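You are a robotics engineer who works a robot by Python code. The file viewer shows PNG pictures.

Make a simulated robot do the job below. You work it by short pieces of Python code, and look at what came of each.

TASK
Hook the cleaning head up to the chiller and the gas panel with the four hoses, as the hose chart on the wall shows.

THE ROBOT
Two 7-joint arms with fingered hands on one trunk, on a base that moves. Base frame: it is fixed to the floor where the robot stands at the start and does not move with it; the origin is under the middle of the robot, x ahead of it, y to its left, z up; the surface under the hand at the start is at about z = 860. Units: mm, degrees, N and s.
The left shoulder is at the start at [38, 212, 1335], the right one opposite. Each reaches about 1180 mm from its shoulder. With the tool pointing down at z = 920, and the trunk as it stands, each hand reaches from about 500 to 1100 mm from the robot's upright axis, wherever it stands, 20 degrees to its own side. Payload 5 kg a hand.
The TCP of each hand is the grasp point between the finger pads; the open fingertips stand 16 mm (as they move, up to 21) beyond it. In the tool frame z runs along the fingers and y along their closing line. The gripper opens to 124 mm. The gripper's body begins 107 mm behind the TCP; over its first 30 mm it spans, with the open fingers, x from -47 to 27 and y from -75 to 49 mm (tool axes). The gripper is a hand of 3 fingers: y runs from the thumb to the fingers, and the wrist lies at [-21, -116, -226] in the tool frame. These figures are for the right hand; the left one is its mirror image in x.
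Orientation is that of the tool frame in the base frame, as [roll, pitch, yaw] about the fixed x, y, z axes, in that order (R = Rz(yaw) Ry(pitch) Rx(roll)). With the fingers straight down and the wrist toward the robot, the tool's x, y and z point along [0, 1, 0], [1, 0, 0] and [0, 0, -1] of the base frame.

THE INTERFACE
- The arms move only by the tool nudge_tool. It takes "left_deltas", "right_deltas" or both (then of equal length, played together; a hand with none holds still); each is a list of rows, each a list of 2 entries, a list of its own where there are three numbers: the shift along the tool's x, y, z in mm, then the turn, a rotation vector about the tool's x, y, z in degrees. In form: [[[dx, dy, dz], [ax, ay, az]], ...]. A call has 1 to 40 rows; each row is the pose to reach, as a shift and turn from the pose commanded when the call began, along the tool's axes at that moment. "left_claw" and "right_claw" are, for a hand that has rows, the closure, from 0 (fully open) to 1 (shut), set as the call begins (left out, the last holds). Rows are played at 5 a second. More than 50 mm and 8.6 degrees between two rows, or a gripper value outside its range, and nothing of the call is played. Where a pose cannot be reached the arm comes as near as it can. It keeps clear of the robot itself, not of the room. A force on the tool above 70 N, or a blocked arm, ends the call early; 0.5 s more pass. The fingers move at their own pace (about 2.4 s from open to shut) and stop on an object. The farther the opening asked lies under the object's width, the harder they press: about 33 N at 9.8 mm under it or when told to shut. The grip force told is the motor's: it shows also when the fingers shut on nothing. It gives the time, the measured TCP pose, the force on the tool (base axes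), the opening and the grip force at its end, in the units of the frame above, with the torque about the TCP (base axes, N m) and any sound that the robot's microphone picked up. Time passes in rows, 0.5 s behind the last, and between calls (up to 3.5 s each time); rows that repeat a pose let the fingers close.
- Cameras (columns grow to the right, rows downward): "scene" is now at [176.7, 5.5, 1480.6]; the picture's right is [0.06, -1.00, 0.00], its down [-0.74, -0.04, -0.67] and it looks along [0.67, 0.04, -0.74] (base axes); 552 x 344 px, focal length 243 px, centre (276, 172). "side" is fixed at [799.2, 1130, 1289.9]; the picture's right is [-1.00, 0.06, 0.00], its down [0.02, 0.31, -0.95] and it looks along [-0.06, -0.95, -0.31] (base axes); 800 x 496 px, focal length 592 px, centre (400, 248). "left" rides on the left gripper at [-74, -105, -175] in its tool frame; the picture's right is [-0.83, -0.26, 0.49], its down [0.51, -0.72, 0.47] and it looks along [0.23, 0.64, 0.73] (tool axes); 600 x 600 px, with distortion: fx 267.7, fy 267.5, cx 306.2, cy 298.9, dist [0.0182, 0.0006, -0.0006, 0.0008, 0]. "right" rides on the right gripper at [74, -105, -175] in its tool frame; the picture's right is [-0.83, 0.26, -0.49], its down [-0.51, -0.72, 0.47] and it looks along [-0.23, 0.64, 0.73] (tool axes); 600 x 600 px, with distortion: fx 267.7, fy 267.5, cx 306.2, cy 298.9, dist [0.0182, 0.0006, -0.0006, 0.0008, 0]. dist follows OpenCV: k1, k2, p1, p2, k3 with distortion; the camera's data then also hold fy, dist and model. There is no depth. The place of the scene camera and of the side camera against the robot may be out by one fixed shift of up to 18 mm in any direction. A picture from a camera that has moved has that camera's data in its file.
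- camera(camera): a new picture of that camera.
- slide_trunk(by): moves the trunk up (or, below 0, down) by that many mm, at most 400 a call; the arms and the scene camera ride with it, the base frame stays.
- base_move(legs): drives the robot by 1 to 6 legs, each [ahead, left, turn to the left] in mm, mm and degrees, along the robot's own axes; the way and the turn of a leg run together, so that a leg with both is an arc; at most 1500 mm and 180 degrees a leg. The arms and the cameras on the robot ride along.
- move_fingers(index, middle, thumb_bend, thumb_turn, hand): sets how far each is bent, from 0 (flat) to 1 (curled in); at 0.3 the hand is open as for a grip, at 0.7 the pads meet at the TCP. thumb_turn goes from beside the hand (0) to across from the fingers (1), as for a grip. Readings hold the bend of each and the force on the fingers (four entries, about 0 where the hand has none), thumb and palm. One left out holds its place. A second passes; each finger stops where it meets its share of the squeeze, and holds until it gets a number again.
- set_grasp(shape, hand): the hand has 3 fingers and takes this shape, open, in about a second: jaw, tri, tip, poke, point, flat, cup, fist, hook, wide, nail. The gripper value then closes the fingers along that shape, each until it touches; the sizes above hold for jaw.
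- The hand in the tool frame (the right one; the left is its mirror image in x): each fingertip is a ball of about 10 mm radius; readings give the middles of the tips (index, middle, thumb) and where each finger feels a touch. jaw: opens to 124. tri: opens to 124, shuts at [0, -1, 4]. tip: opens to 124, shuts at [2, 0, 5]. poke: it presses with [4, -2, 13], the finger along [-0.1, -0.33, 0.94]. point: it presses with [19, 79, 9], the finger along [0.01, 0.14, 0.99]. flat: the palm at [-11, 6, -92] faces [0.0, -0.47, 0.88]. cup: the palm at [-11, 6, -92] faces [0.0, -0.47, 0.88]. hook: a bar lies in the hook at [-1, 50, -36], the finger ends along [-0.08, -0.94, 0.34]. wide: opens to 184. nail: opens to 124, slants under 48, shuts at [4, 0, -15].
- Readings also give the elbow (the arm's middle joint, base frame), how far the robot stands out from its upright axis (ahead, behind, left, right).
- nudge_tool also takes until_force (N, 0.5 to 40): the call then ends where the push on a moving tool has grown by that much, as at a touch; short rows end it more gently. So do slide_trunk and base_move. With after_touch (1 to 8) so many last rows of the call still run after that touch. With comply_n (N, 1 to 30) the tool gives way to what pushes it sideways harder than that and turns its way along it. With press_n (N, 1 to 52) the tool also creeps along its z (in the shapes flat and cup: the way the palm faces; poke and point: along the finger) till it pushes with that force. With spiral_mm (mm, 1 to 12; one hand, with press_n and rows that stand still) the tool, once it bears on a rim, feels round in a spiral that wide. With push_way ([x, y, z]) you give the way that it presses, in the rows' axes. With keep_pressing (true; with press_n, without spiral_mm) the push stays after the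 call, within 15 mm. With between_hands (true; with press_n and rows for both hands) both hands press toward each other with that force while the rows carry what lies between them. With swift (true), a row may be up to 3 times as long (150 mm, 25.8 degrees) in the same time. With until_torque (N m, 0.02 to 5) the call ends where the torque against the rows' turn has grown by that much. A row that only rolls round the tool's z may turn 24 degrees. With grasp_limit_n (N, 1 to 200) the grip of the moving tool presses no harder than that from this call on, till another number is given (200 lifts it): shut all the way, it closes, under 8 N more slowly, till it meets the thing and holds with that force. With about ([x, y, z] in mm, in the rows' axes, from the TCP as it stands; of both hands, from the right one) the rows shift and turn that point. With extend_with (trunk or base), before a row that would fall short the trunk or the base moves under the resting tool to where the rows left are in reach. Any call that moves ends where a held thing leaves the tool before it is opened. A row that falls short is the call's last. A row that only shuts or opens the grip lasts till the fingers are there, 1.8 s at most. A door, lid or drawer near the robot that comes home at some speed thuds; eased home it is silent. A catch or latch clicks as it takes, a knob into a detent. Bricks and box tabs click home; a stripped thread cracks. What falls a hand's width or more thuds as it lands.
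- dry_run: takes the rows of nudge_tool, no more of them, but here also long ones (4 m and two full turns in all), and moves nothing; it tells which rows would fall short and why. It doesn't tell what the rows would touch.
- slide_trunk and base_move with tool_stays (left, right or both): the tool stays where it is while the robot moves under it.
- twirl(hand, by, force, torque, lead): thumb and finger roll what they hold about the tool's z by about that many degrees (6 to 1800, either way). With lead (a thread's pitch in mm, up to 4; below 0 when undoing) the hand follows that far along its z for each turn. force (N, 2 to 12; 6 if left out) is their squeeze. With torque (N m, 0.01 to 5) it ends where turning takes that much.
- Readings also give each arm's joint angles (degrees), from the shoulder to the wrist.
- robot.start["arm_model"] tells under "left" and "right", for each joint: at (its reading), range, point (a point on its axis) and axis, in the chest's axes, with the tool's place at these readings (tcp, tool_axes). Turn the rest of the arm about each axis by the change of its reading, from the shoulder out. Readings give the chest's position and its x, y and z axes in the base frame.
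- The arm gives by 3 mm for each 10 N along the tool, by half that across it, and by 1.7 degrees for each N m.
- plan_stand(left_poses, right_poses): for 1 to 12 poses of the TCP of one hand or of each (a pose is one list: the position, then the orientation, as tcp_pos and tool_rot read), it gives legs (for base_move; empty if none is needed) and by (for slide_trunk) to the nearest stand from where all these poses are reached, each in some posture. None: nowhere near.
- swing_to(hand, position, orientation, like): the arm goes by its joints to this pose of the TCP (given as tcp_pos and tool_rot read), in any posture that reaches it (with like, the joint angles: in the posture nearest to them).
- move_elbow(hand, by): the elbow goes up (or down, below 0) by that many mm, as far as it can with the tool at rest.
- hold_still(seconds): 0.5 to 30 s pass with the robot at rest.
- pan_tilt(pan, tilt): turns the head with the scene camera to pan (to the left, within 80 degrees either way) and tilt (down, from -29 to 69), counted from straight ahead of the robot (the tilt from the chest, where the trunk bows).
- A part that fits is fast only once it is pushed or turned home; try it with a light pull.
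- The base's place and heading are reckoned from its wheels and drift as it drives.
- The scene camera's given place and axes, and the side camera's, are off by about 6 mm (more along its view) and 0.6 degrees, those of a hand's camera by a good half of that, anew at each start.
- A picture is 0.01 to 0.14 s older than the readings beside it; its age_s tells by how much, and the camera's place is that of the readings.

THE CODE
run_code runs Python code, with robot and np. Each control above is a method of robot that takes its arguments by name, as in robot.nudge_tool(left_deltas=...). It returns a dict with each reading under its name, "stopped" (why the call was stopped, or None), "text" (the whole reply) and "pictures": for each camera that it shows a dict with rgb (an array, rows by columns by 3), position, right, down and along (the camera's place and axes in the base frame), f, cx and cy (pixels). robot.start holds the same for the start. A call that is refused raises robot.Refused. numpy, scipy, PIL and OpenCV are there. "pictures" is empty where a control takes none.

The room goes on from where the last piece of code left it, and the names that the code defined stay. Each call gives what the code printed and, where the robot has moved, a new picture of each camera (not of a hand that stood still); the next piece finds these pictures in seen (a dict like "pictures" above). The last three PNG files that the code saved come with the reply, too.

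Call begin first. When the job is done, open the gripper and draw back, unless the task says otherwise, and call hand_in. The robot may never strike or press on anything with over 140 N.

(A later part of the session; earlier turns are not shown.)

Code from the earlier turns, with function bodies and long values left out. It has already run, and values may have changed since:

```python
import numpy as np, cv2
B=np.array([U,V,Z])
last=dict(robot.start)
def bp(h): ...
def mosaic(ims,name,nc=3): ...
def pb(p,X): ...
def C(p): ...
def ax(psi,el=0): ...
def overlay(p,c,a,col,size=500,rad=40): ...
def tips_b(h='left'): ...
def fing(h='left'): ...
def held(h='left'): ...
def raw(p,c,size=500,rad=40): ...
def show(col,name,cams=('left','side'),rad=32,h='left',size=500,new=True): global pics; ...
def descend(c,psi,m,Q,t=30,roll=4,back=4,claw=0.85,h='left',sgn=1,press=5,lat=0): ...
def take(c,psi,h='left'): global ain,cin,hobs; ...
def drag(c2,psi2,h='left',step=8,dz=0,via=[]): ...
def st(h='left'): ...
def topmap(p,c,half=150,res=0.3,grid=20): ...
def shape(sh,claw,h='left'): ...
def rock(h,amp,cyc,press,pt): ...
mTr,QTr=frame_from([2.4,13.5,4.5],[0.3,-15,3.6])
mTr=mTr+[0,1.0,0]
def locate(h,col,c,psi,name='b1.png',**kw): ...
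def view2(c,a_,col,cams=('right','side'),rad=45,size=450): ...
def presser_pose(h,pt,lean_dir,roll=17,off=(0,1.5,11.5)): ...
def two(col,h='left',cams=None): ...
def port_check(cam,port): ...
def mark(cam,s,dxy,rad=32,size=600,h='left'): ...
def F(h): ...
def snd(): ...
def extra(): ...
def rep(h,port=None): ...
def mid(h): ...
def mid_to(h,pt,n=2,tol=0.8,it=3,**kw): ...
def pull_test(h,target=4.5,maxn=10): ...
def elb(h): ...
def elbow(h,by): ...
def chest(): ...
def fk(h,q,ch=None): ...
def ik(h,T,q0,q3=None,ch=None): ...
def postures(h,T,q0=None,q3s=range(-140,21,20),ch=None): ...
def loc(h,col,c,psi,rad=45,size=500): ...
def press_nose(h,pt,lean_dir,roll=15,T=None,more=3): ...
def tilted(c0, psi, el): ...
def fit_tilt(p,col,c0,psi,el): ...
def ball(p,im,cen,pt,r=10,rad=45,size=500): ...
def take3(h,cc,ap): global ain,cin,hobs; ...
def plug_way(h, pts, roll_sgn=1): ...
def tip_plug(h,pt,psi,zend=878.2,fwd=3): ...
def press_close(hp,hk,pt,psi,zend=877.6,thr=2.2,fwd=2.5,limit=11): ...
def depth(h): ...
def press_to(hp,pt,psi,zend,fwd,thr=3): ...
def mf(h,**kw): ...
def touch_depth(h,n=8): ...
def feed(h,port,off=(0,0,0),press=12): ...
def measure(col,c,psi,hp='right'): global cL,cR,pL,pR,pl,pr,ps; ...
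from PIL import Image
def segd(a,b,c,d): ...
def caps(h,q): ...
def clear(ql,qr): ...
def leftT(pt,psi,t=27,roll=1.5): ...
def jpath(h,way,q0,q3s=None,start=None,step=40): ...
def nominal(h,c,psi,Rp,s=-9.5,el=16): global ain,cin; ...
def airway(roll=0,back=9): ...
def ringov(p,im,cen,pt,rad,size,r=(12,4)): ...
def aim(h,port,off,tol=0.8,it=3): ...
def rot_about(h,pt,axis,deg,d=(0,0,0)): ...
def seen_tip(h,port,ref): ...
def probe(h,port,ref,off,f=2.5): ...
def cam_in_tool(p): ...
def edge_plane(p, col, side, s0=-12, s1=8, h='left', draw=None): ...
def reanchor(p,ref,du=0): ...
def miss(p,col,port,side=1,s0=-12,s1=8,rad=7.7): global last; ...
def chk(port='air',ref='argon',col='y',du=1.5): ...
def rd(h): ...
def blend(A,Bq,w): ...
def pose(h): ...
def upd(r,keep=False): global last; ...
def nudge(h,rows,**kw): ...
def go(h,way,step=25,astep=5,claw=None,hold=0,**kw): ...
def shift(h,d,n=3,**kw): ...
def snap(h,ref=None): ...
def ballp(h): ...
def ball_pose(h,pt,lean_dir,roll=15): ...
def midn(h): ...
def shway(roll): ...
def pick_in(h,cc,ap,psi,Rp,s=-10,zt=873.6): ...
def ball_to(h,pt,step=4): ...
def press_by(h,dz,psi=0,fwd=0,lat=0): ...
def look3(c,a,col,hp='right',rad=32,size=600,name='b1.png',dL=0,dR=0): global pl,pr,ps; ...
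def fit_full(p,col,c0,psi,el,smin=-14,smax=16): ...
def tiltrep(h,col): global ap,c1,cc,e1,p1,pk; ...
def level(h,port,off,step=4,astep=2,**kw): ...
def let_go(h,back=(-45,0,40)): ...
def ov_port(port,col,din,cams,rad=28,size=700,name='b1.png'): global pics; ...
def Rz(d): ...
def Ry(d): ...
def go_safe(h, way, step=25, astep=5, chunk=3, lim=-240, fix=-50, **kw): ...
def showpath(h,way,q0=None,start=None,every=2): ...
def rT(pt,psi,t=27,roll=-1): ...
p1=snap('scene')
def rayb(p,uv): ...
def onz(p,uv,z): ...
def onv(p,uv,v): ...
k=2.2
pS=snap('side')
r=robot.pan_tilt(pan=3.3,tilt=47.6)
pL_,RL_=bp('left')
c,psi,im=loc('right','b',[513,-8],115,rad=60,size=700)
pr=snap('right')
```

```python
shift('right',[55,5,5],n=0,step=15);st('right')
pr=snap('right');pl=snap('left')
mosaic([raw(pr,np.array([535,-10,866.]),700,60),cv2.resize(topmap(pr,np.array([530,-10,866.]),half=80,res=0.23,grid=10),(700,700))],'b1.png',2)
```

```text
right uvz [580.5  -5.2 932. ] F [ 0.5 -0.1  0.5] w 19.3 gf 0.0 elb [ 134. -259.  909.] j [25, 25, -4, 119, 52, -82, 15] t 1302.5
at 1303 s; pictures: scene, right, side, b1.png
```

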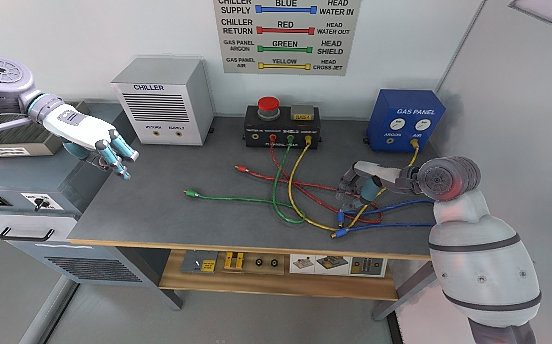

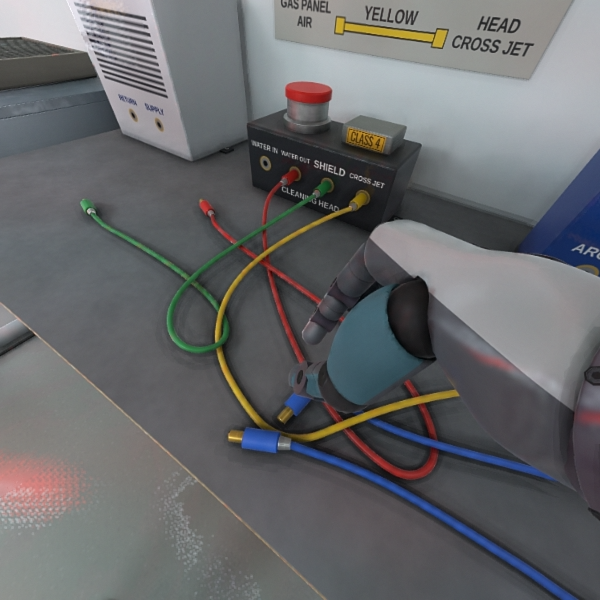

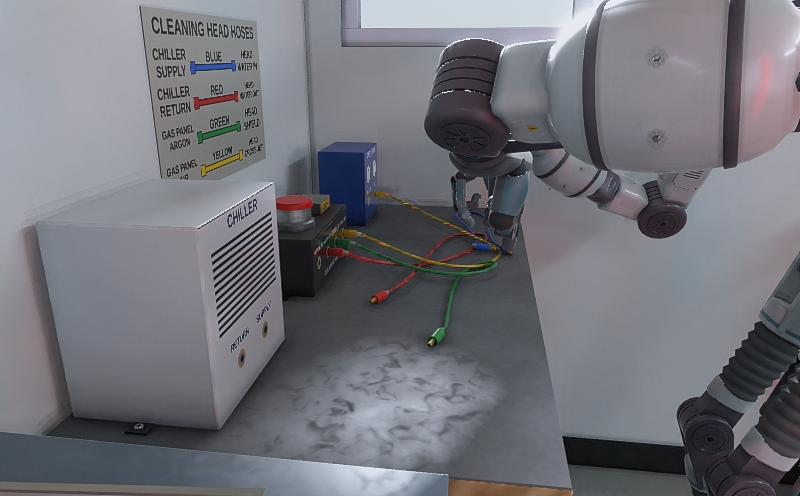

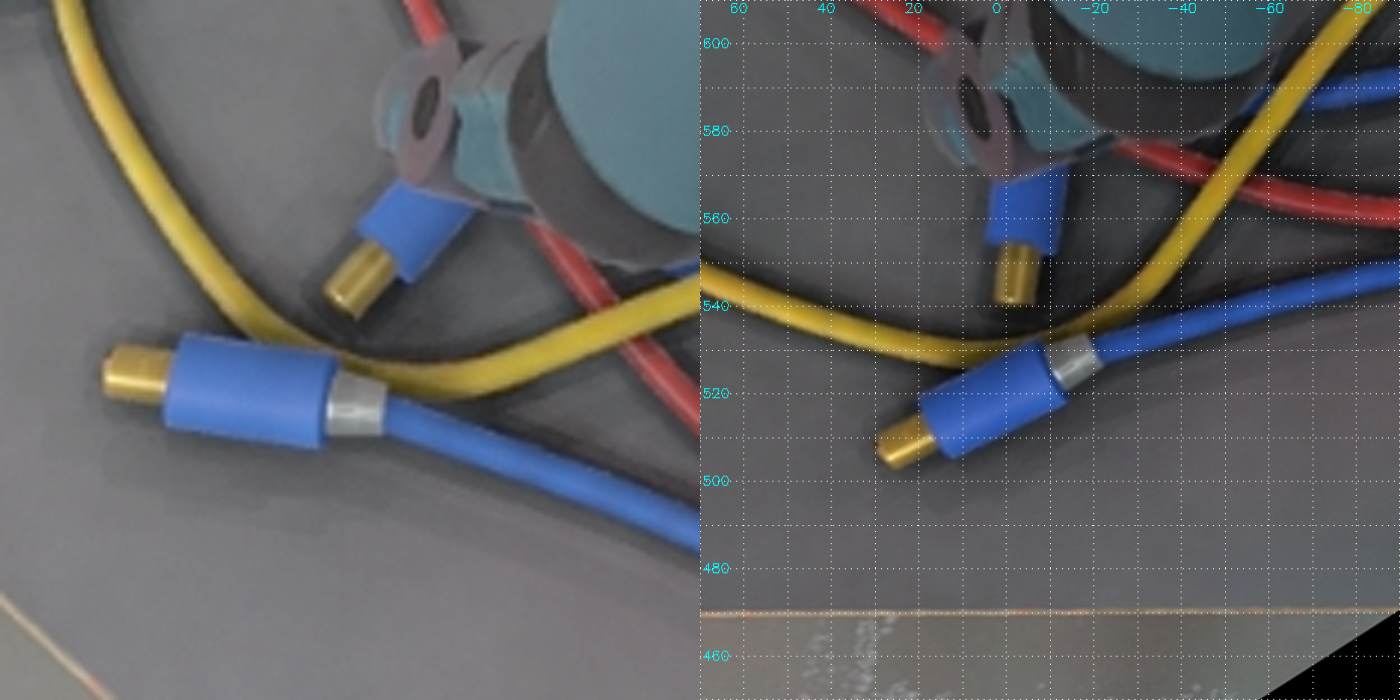

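```python
c,psi,im=loc('right','b',[518,3],117,rad=45,size=600);Image.fromarray(im).save('b2.png')
go_safe('right',[rT([*(c+23.5*ax(psi))[:2],905],psi)],step=20,claw=0.87)
descend(c,psi,mTr,QTr,t=27,roll=-1,back=-23.5,claw=0.87,h='right',press=3)
pr=snap('right');pl=snap('left');ps=snap('side')
mosaic([overlay(pr,c,ax(psi),'b',600,45),overlay(pl,c,ax(psi),'b',600,45),overlay(ps,c,ax(psi),'b',600,45)],'b1.png',3)
```

```text
right sees [518.3   2.1 868. ] 115.5 0.072
right uvz [508.8  20.  907.7] F [ 0.2  1.  -0.1] w 14.2 gf 0.0 elb [  68. -263.  901.] j [16, 25, -5, 126, 51, -80, 13] t 1304.3
err [-0.  -0.4 -0.1] 0.06
err [0.2 0.5 0.2] 0.06
right uvz [508.2  20.9 877.1] F [-0.2  0.5  2.3] w 15.1 gf 0.1 elb [  51. -253.  895.] j [15, 24, -5, 124, 50, -78, 10] t 1309.4
tips [[3.3, 18.5, 6.1], [-12.8, -4.0, -56.4], [0.0, -18.6, 4.1]] ff [0.0, 0.1, 0.0, 0.0, 2.6, 0.0] w 15.1 gf 0.1 ['right_touch: [-, -, [-7.7, -20.8, 15.1]]']
[[523.4  32.9 873.3]
 [490.2  16.  873.3]]
at 1309 s; pictures: scene, right, side, b2.png, b1.png
```

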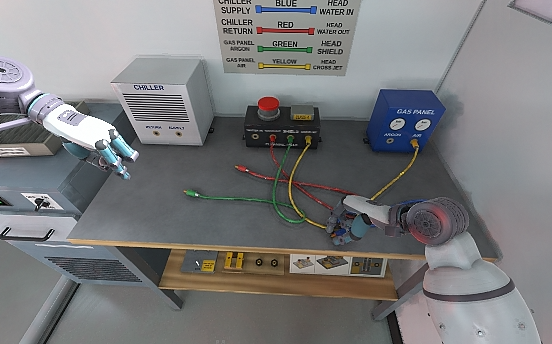

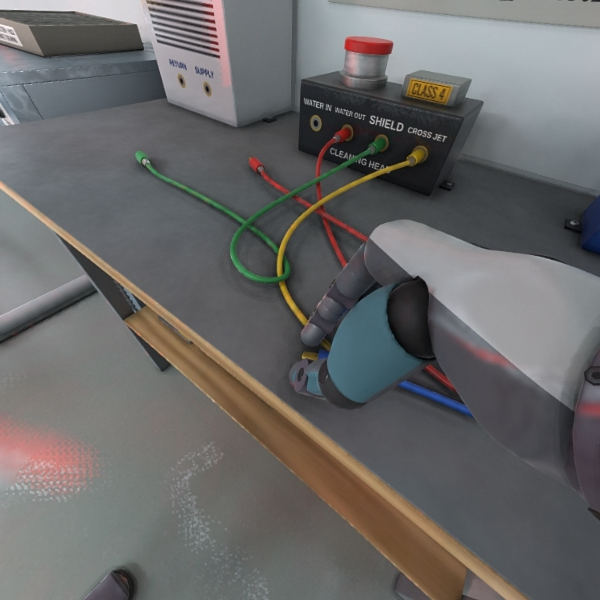

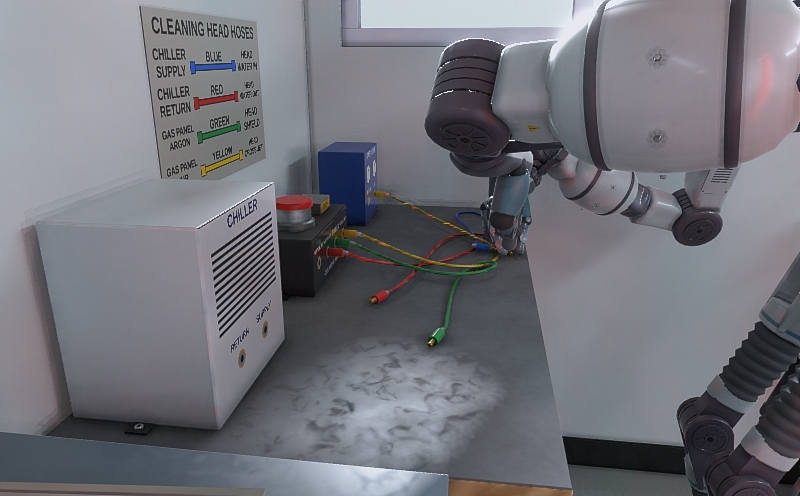

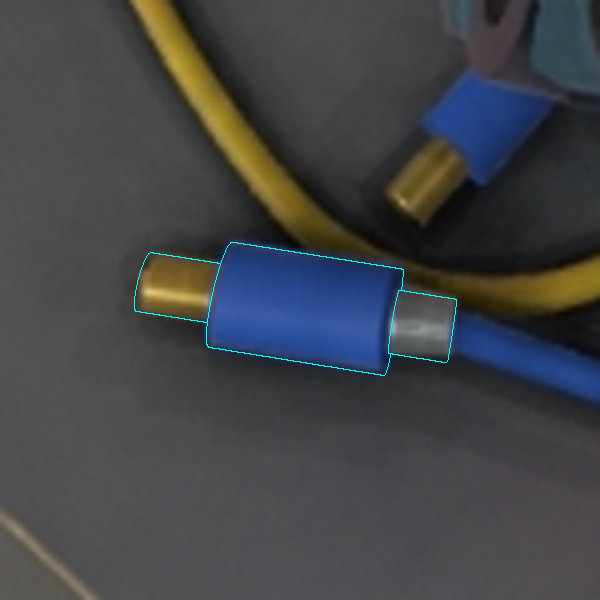

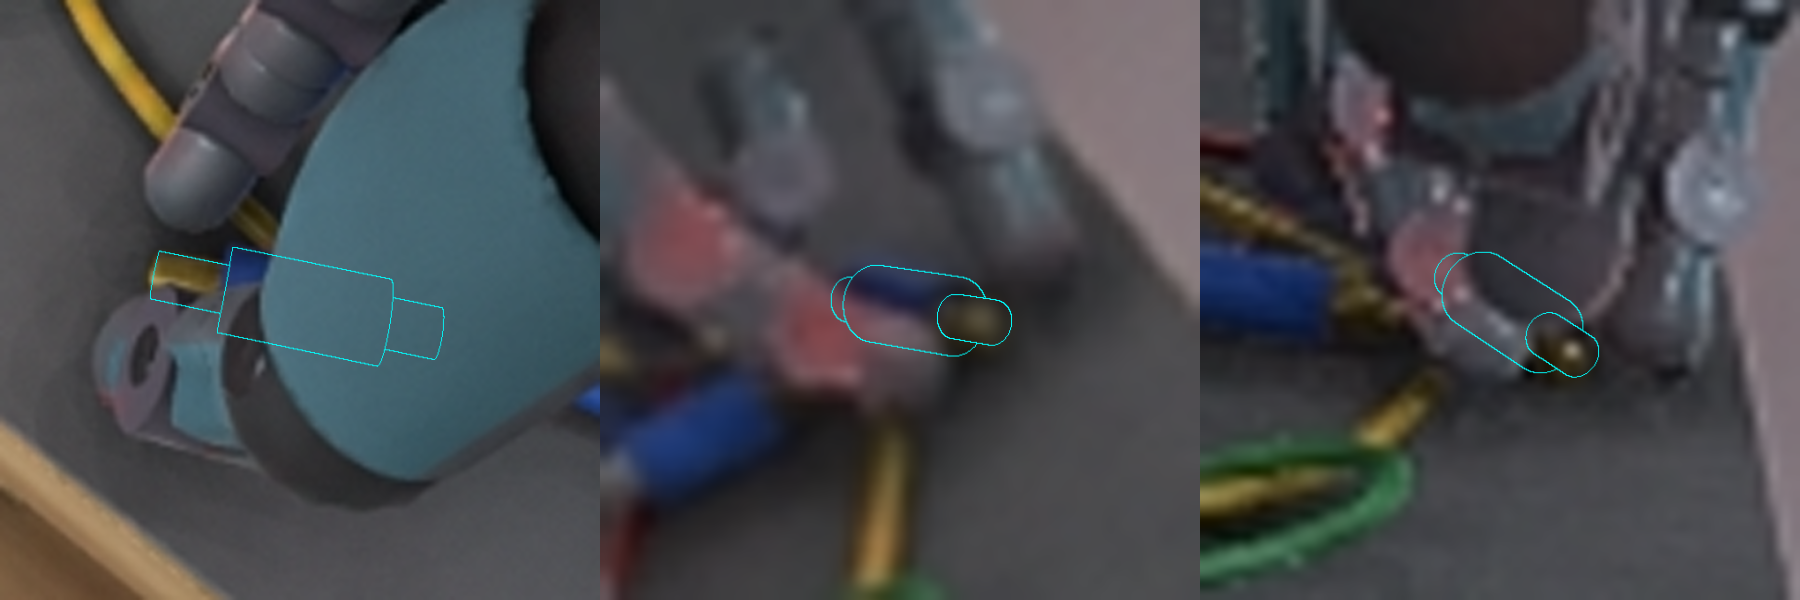

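```python
h='right'
shift(h,[0,0,0.5]-1.0*ax(psi),n=6,claw=1.0,grasp_limit_n=6);fing(h);print(tips_b(h)[[0,2]],F(h))
take(c,psi,h)
pr=snap('right');Image.fromarray(overlay(pr,c,ax(psi),'b',600,45)).save('b2.png')
if 3<last['right_width']<12 or min(last['right_finger forces'][0],last['right_finger forces'][4])>2:
    drag([503,62],105,h,step=6,dz=0.5)
    show('b','b1.png',('right','side'),45,h,600)
```

```text
tips [[3.9, 3.9, 5.0], [-12.5, -6.1, -65.8], [1.4, -10.5, 2.7]] ff [3.9, 0.0, 0.0, 0.0, 3.8, 0.0] w 0.0 gf 5.1 ['right_touch: [[0.1, -0.6, 8.4], -, [-1.7, -4.1, 6.8]]']
[[510.9  26.6 875. ]
 [498.6  18.3 875.7]] [-0.1  0.1  2.6]
cin [-22.    1.9  -0.5] [0.888, -0.076, 0.454]
right uvz [497.5  81.8 877.3] F [-0.6  0.2 -0.3] w 0.0 gf 5.8 elb [  26. -193.  871.] j [12, 17, -10, 129, 33, -77, 22] t 1314.0
tips [[4.1, 5.3, 4.7], [-12.9, -4.1, -64.1], [-1.0, -7.0, 3.8]] ff [0.1, 0.0, 0.0, 0.0, 0.0, 0.0] w 0.0 gf 5.8 []
{'right': (267, 294, 403, 430), 'side': (484, 228, 542, 286)}
at 1314 s; pictures: scene, right, side, b2.png, b1.png
```

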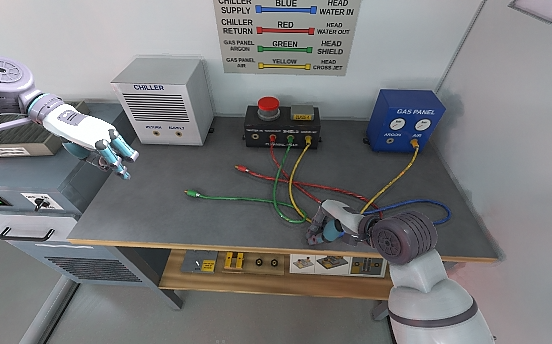

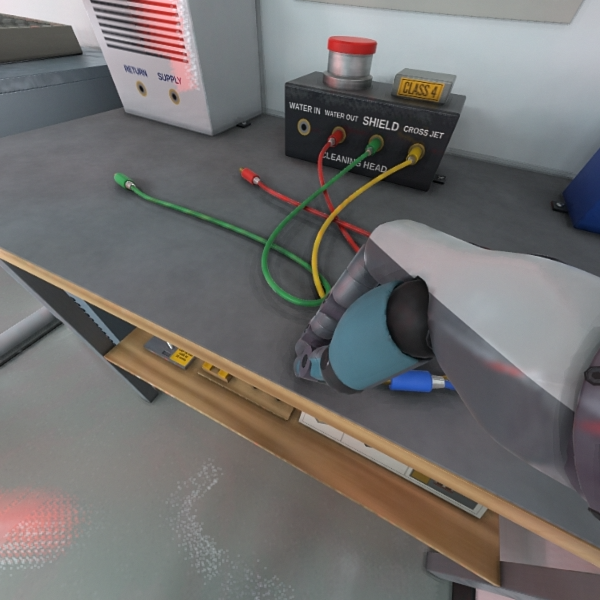

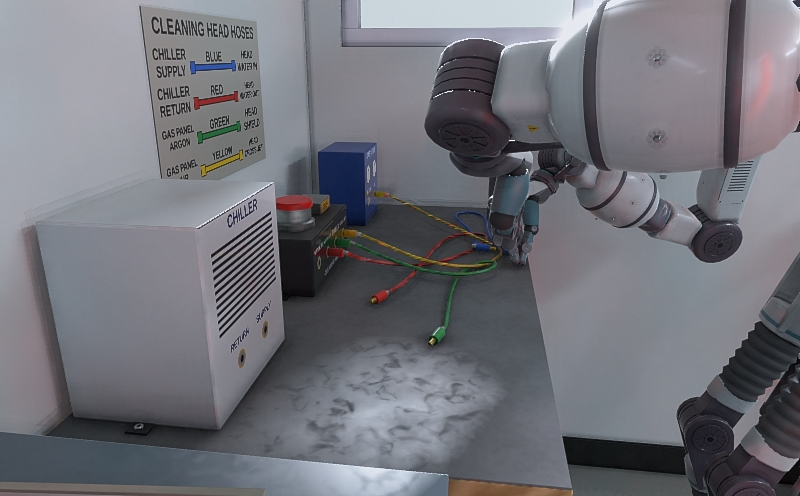

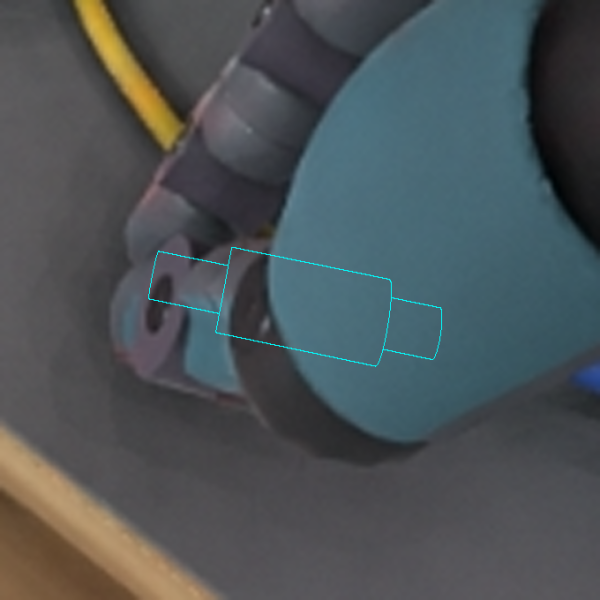

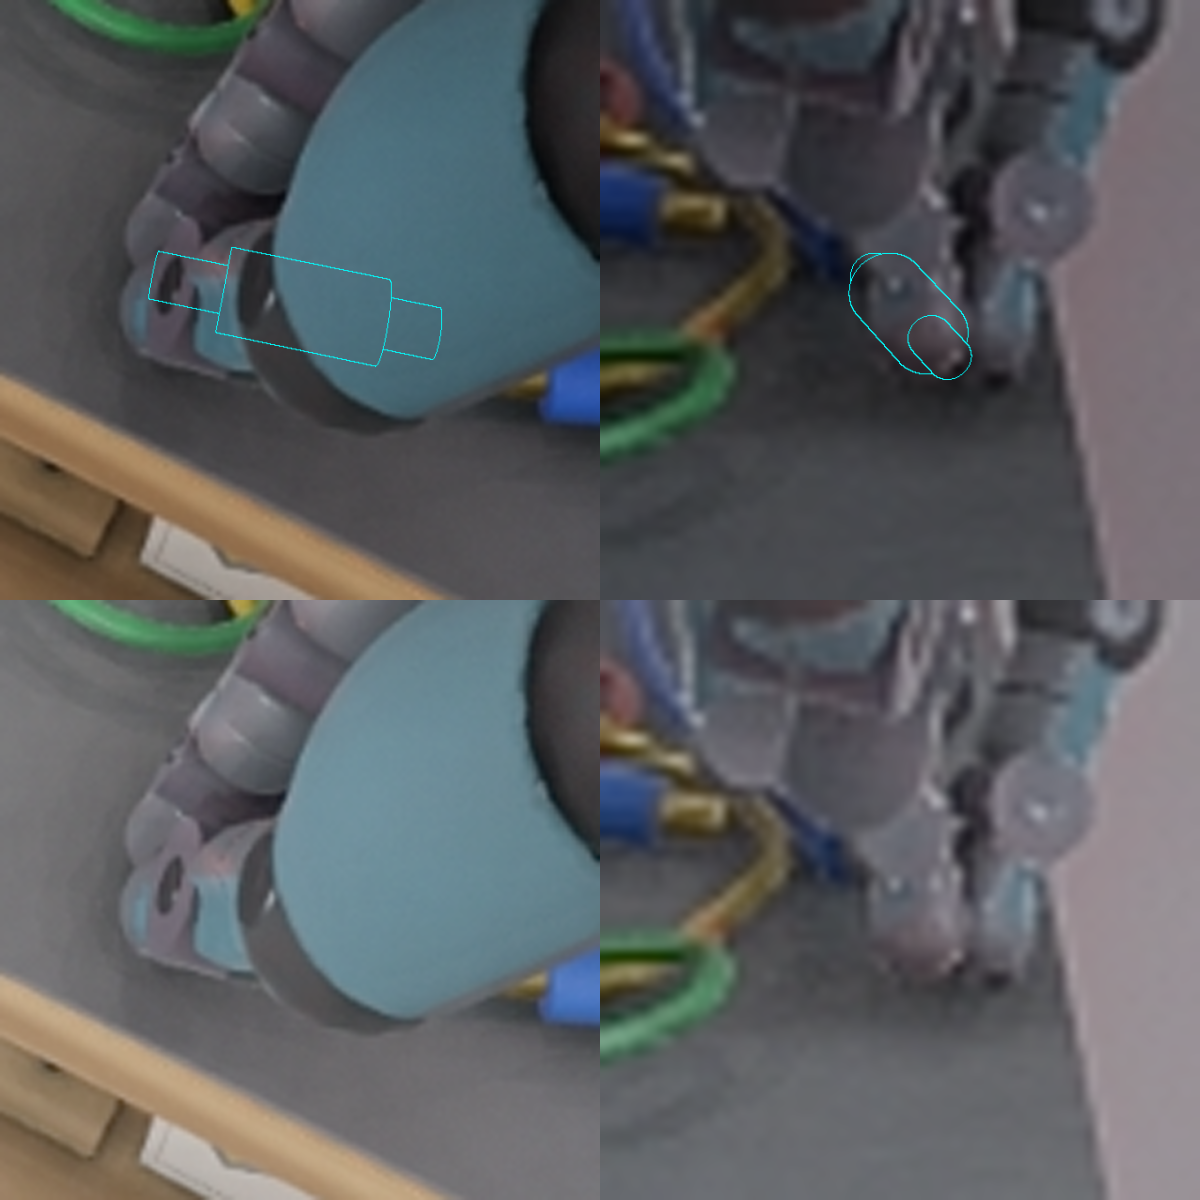

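```python
shift(h,[0,0,30],n=0,step=15,claw=0.84)
go_safe('right',[rT([570,-10,925],110)],step=30,astep=6)
c,psi,im=loc('right','b',[508,3],112,rad=45,size=700)
pr=snap('right')
mosaic([im,cv2.resize(topmap(pr,np.array([530,-10,866.]),half=80,res=0.23,grid=10),(700,700))],'b1.png',2)
```

```text
right uvz [571.1 -12.3 928. ] F [ 0.3  0.3 -0.6] w 20.3 gf 0.0 elb [ 113. -251.  901.] j [23, 24, -2, 121, 49, -83, 15] t 1319.1
right sees [515.6   4.8 868. ] 111.9 0.083
at 1319 s; pictures: scene, right, side, b1.png
```

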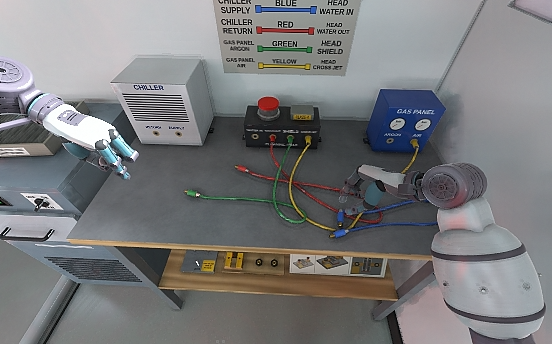

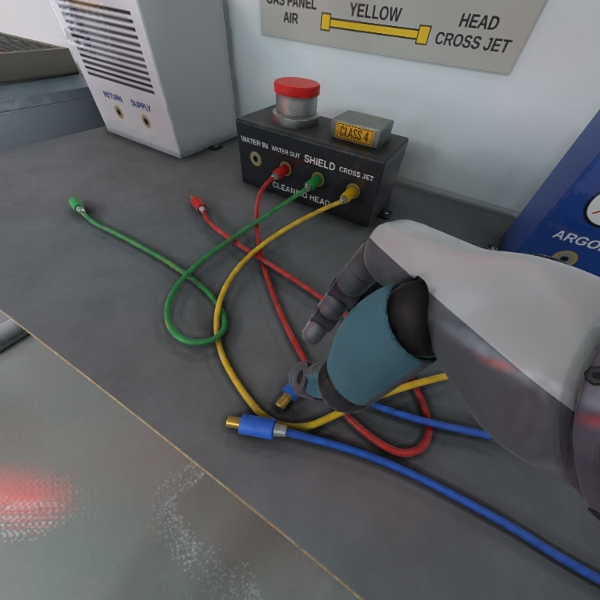

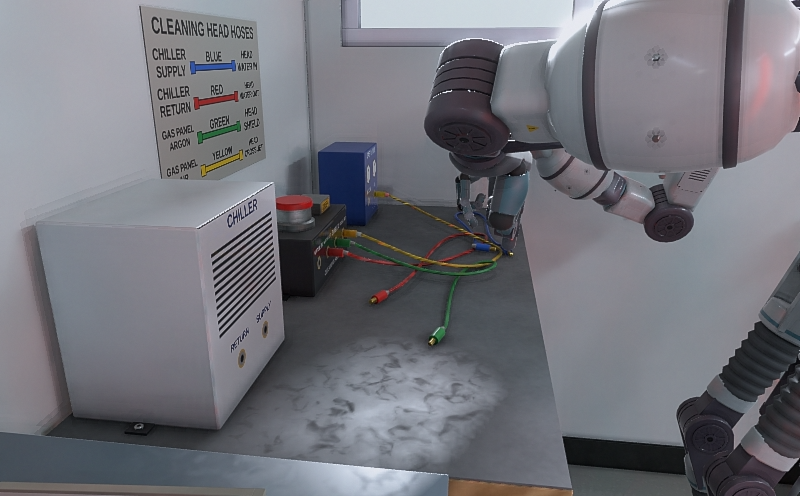

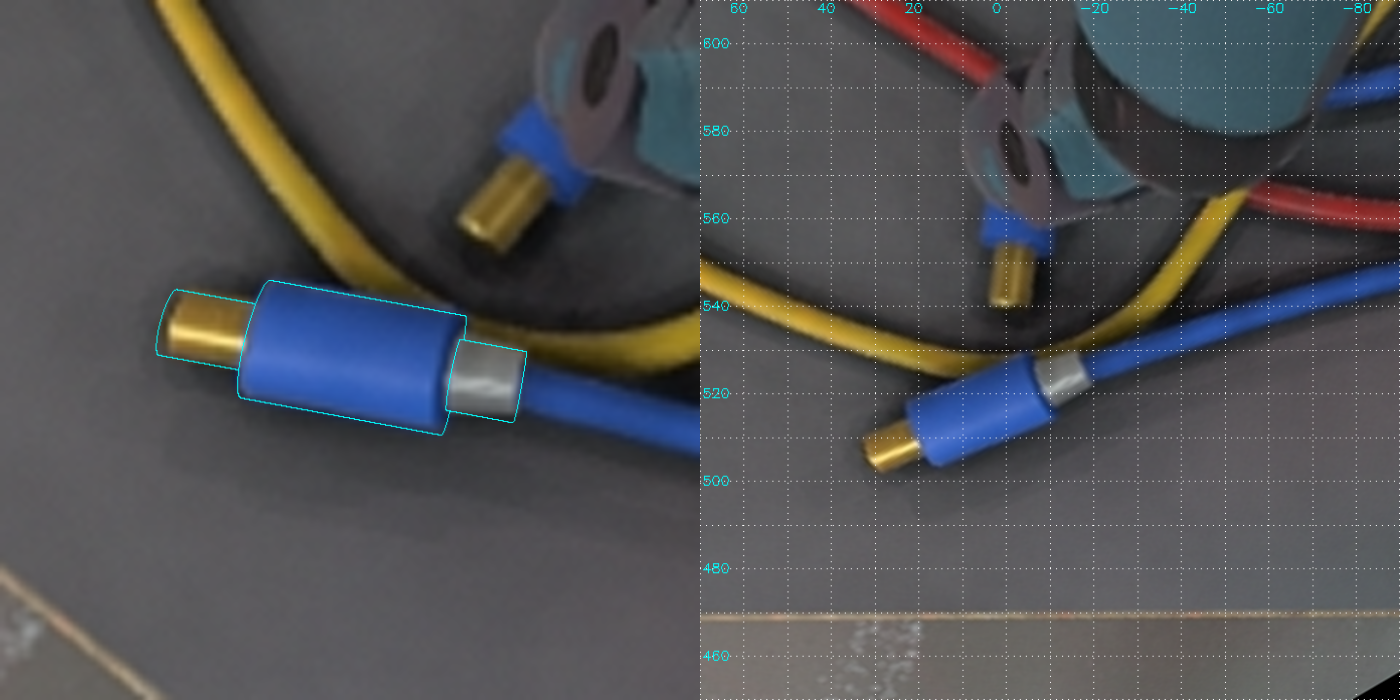

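```python
h='right'
pt=c+5*ax(psi)
go_safe(h,[rT([pt[0],pt[1],900],psi)],step=20,claw=0.955)
T=rT([pt[0],pt[1],886],psi);go(h,[T],step=5,hold=2);print(mid(h),pt)
shift(h,[0,0,-10],n=0,step=2,until_force=2);fing(h);print(tips_b(h)[[0,2]],F(h))
pr=snap('right');ps=snap('side');mosaic([overlay(pr,c,ax(psi),'b',600,45),overlay(ps,c,ax(psi),'b',600,45)],'b1.png',2)
```

```text
right uvz [514.1   6.2 903.7] F [-0.4  0.4  0.1] w 6.7 gf 0.0 elb [  59. -252.  894.] j [15, 23, -2, 126, 48, -81, 14] t 1320.8
[513.2   9.2 885.2] [513.7   9.5 868. ]
STOPPED stopped in row 5 (right hand): the force on the tool changed by as much as was asked; the commanded pose now l
tips [[2.9, 13.4, 5.2], [-13.6, -3.8, -56.6], [-0.2, -14.0, 3.7]] ff [0.8, 0.0, 0.0, 0.1, 1.1, 0.0] w 5.7 gf 0.1 ['right_touch: [[-1.4, 7.5, 9.6], -, [-1.1, -5.4, 8.2]]']
[[524.7  14.2 880.5]
 [499.5   2.8 880. ]] [0.8 0.1 1. ]
at 1324 s; pictures: scene, right, side, b1.png
```

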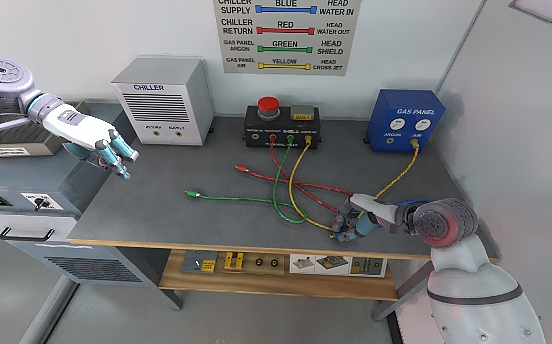

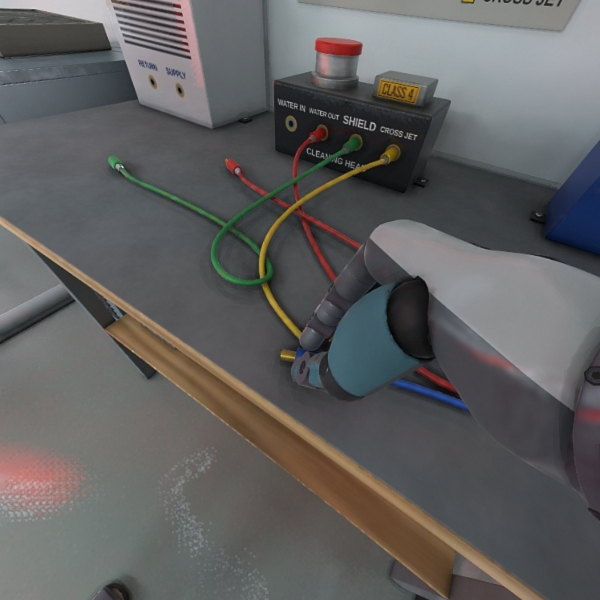

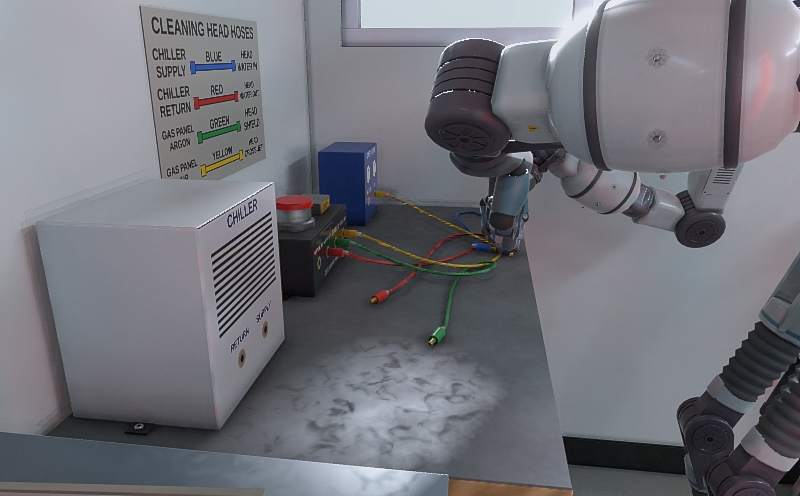

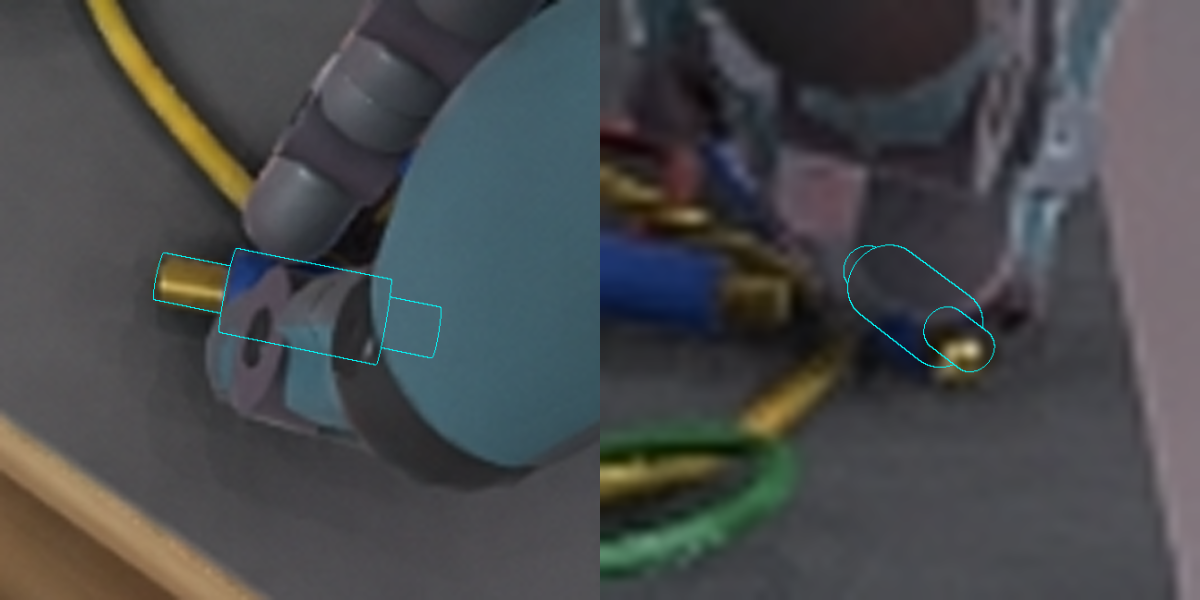

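```python
take(c,psi,h)
shift(h,[0,0,0],n=5,press_n=4,way=[0,0,-1]);fing(h);print(tips_b(h)[[0,2]],F(h))
shift(h,[-6,35,0],n=1,step=3,press_n=4,way=[0,0,-1]);fing(h);print(tips_b(h)[[0,2]],F(h))
show('b','b1.png',('right','side'),45,h,500)
```

```text
cin [-7.6  1.7 12.5] [0.888, -0.081, 0.452]
tips [[2.9, 13.4, 5.2], [-13.6, -3.8, -56.6], [-0.2, -14.0, 3.7]] ff [1.7, 0.1, 0.0, 0.1, 3.6, 0.0] w 7.8 gf 5.2 ['right_touch: [[0.1, 7.2, 9.4], -, [-1.9, -6.2, 8.1]]']
[[524.1  14.2 876.7]
 [498.9   2.8 876.2]] [-1.8 -0.2  3.9]
tips [[3.6, 11.6, 4.7], [-12.5, -3.2, -68.4], [-0.1, -11.6, 2.8]] ff [3.7, 0.1, 0.0, 0.0, 5.0, 0.0] w 7.1 gf 5.1 ['right_touch: [[0.9, 6.6, 8.9], -, [-1.6, -5.7, 8.0]]']
[[517.5  47.9 879.1]
 [496.5  37.1 878.8]] [-0.5 -1.4  4. ]
{'right': (245, 292, 379, 426), 'side': (481, 226, 537, 282)}
at 1328 s; pictures: scene, right, side, b1.png
```

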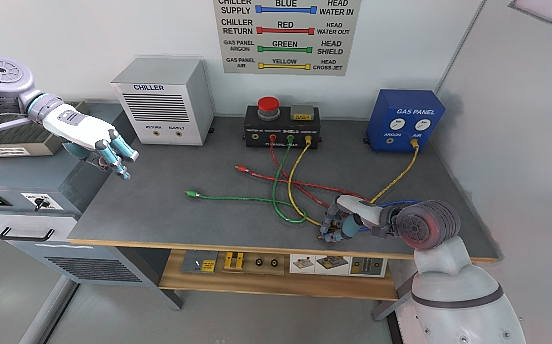

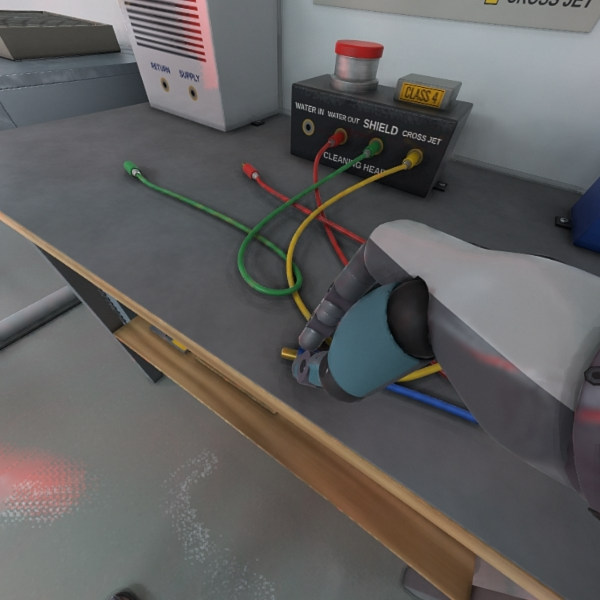

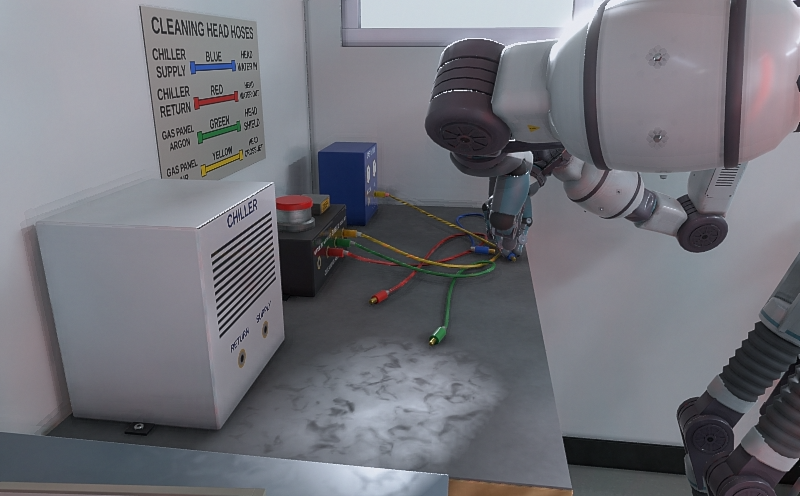

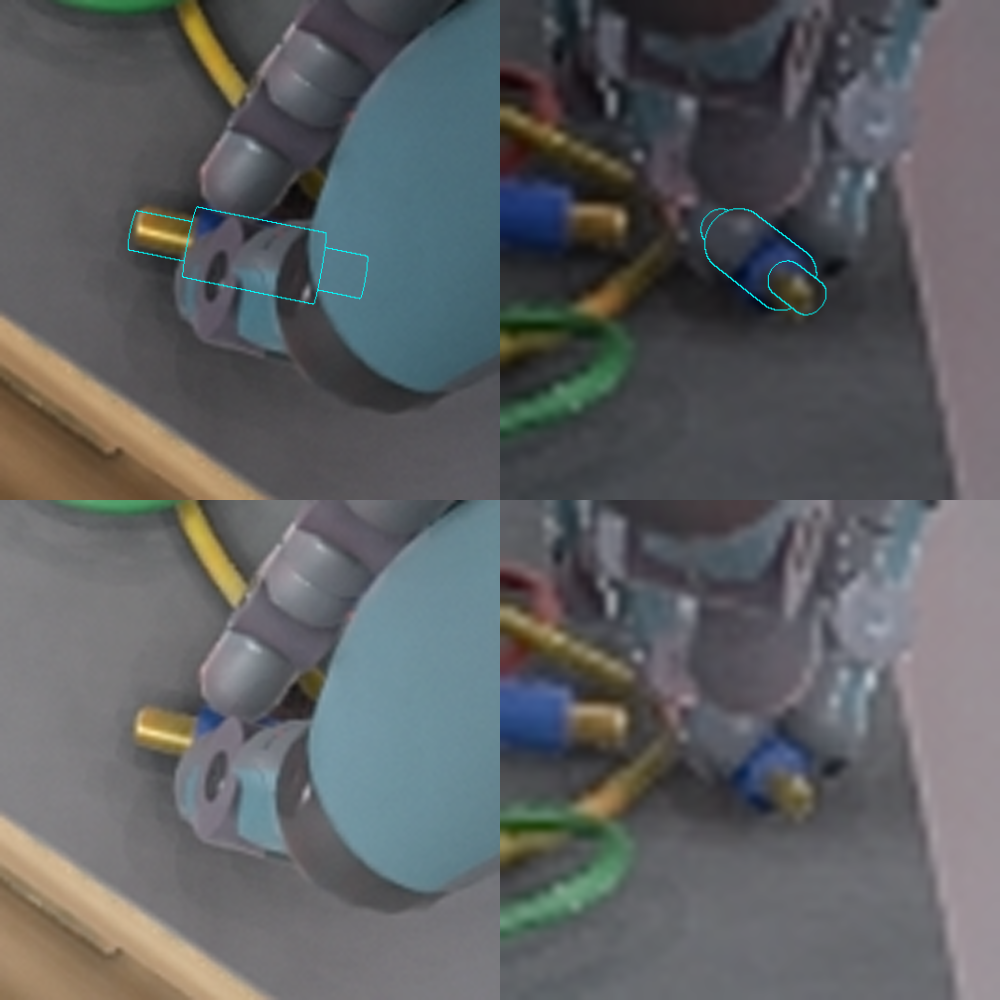

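```python
def vdrag(h,pts,step=7,press=4):
    cc,aa=held(h);p_,R_=bp(h);way=[]
    for cq,pq in pts:
        dR=Rz(pq-np.degrees(np.arctan2(aa[1],aa[0])))
        way.append((np.array([cq[0],cq[1],cc[2]])+dR@(p_-cc),dR@R_))
    go(h,way,step=step,astep=3,hold=1,press_n=press,push_way=(R_.T@np.array([0,0,-1.])).tolist());st(h);fing(h);print(mid(h))
vdrag(h,[([500,100],100),([502,230],90)])
show('b','b1.png',('right','side'),45,h,500)
```

```text
right uvz [500.2 232.2 882. ] F [ 0.7 -1.5  3.7] w 7.0 gf 5.2 elb [ 17. -33. 855.] j [11, -2, -26, 128, -2, -79, 37] t 1334.7
tips [[3.4, 10.5, 4.8], [-12.2, -3.3, -69.2], [1.4, -11.2, 3.7]] ff [3.4, 0.1, 0.0, 0.1, 3.1, 0.0] w 7.0 gf 5.2 ['right_touch: [[-0.2, 5.9, 9.2], -, [-1.8, -4.4, 9.1]]']
[500.2 236.3 879.3]
{'right': (245, 292, 379, 426), 'side': (485, 255, 549, 319)}
at 1335 s; pictures: scene, right, side, b1.png
```

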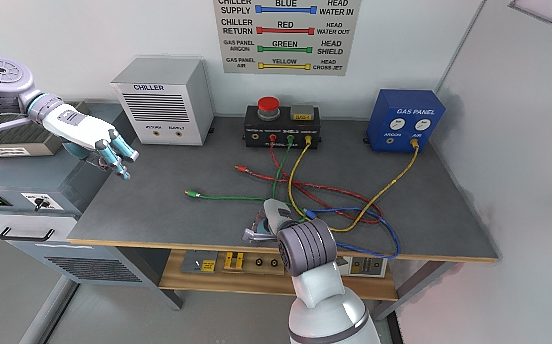

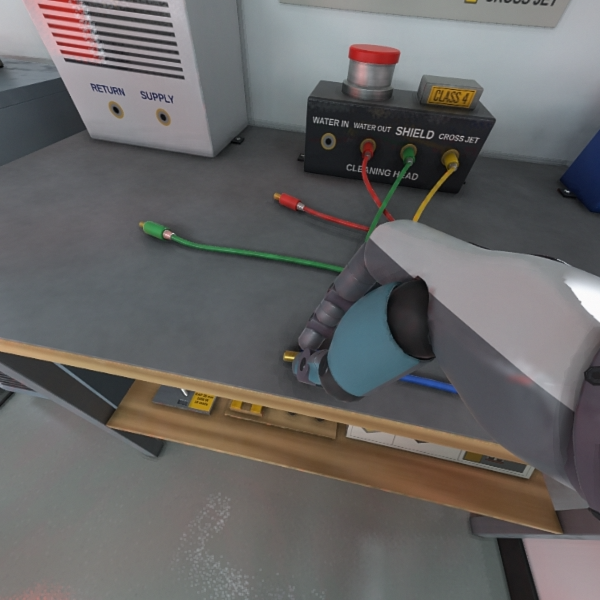

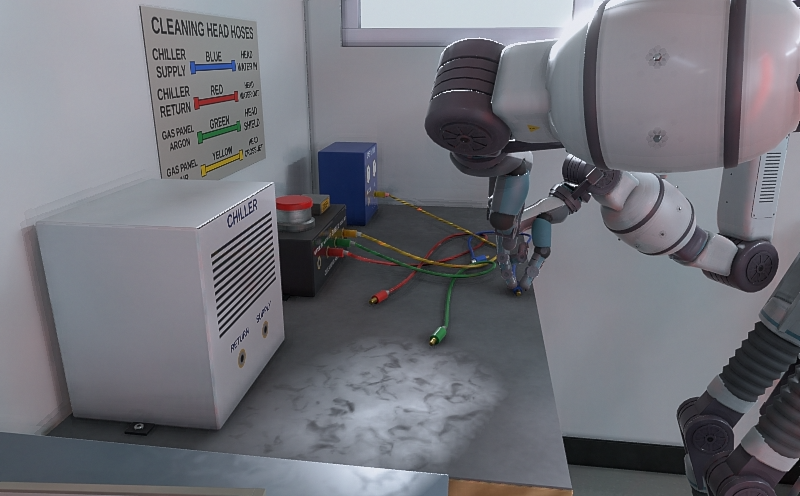

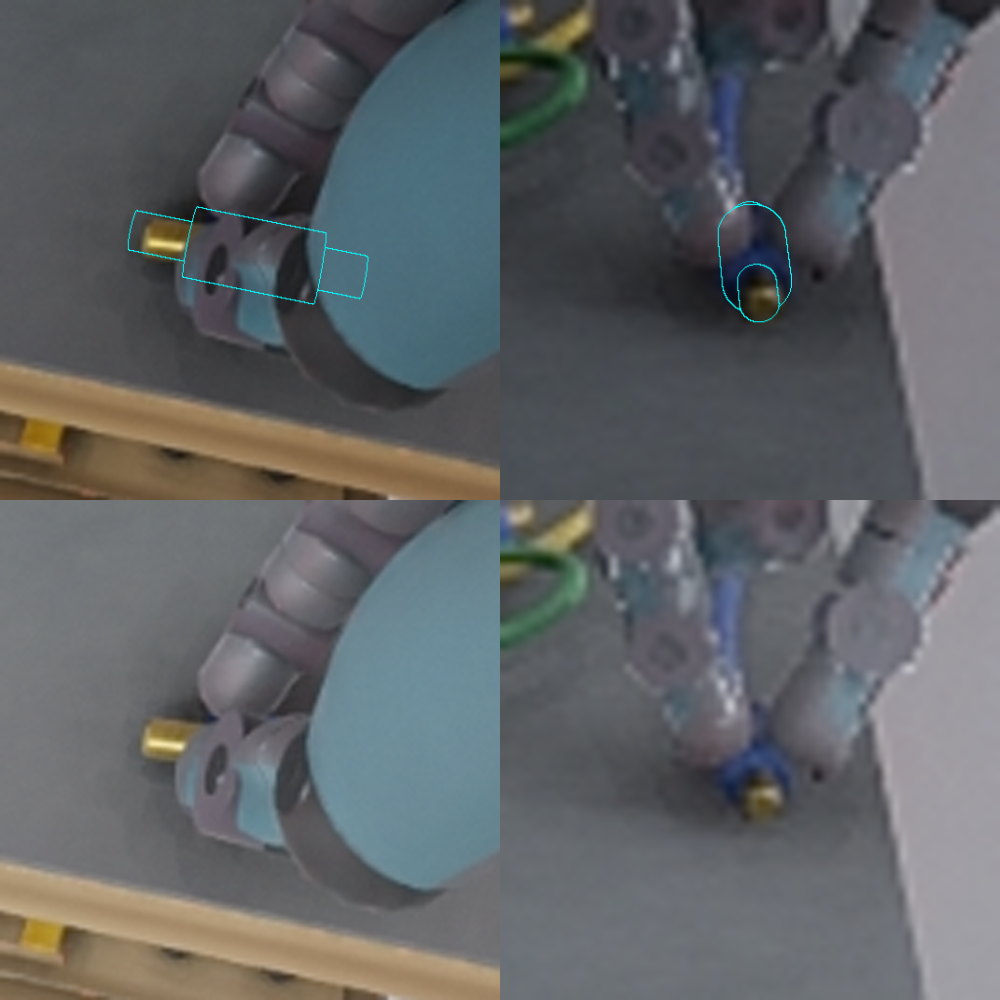

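```python
ps=snap('scene');pr=snap('right');pS=snap('side');pl=snap('left')
a1=topmap(ps,np.array([620,20,864.]),half=250,res=0.6,grid=50)
a2=cv2.resize(pS['rgb'][190:330,400:560],(833,833),interpolation=cv2.INTER_CUBIC)
mosaic([cv2.resize(a1,(833,833)),a2],'b1.png',2)
```

```text
at 1335 s; pictures: b1.png
```

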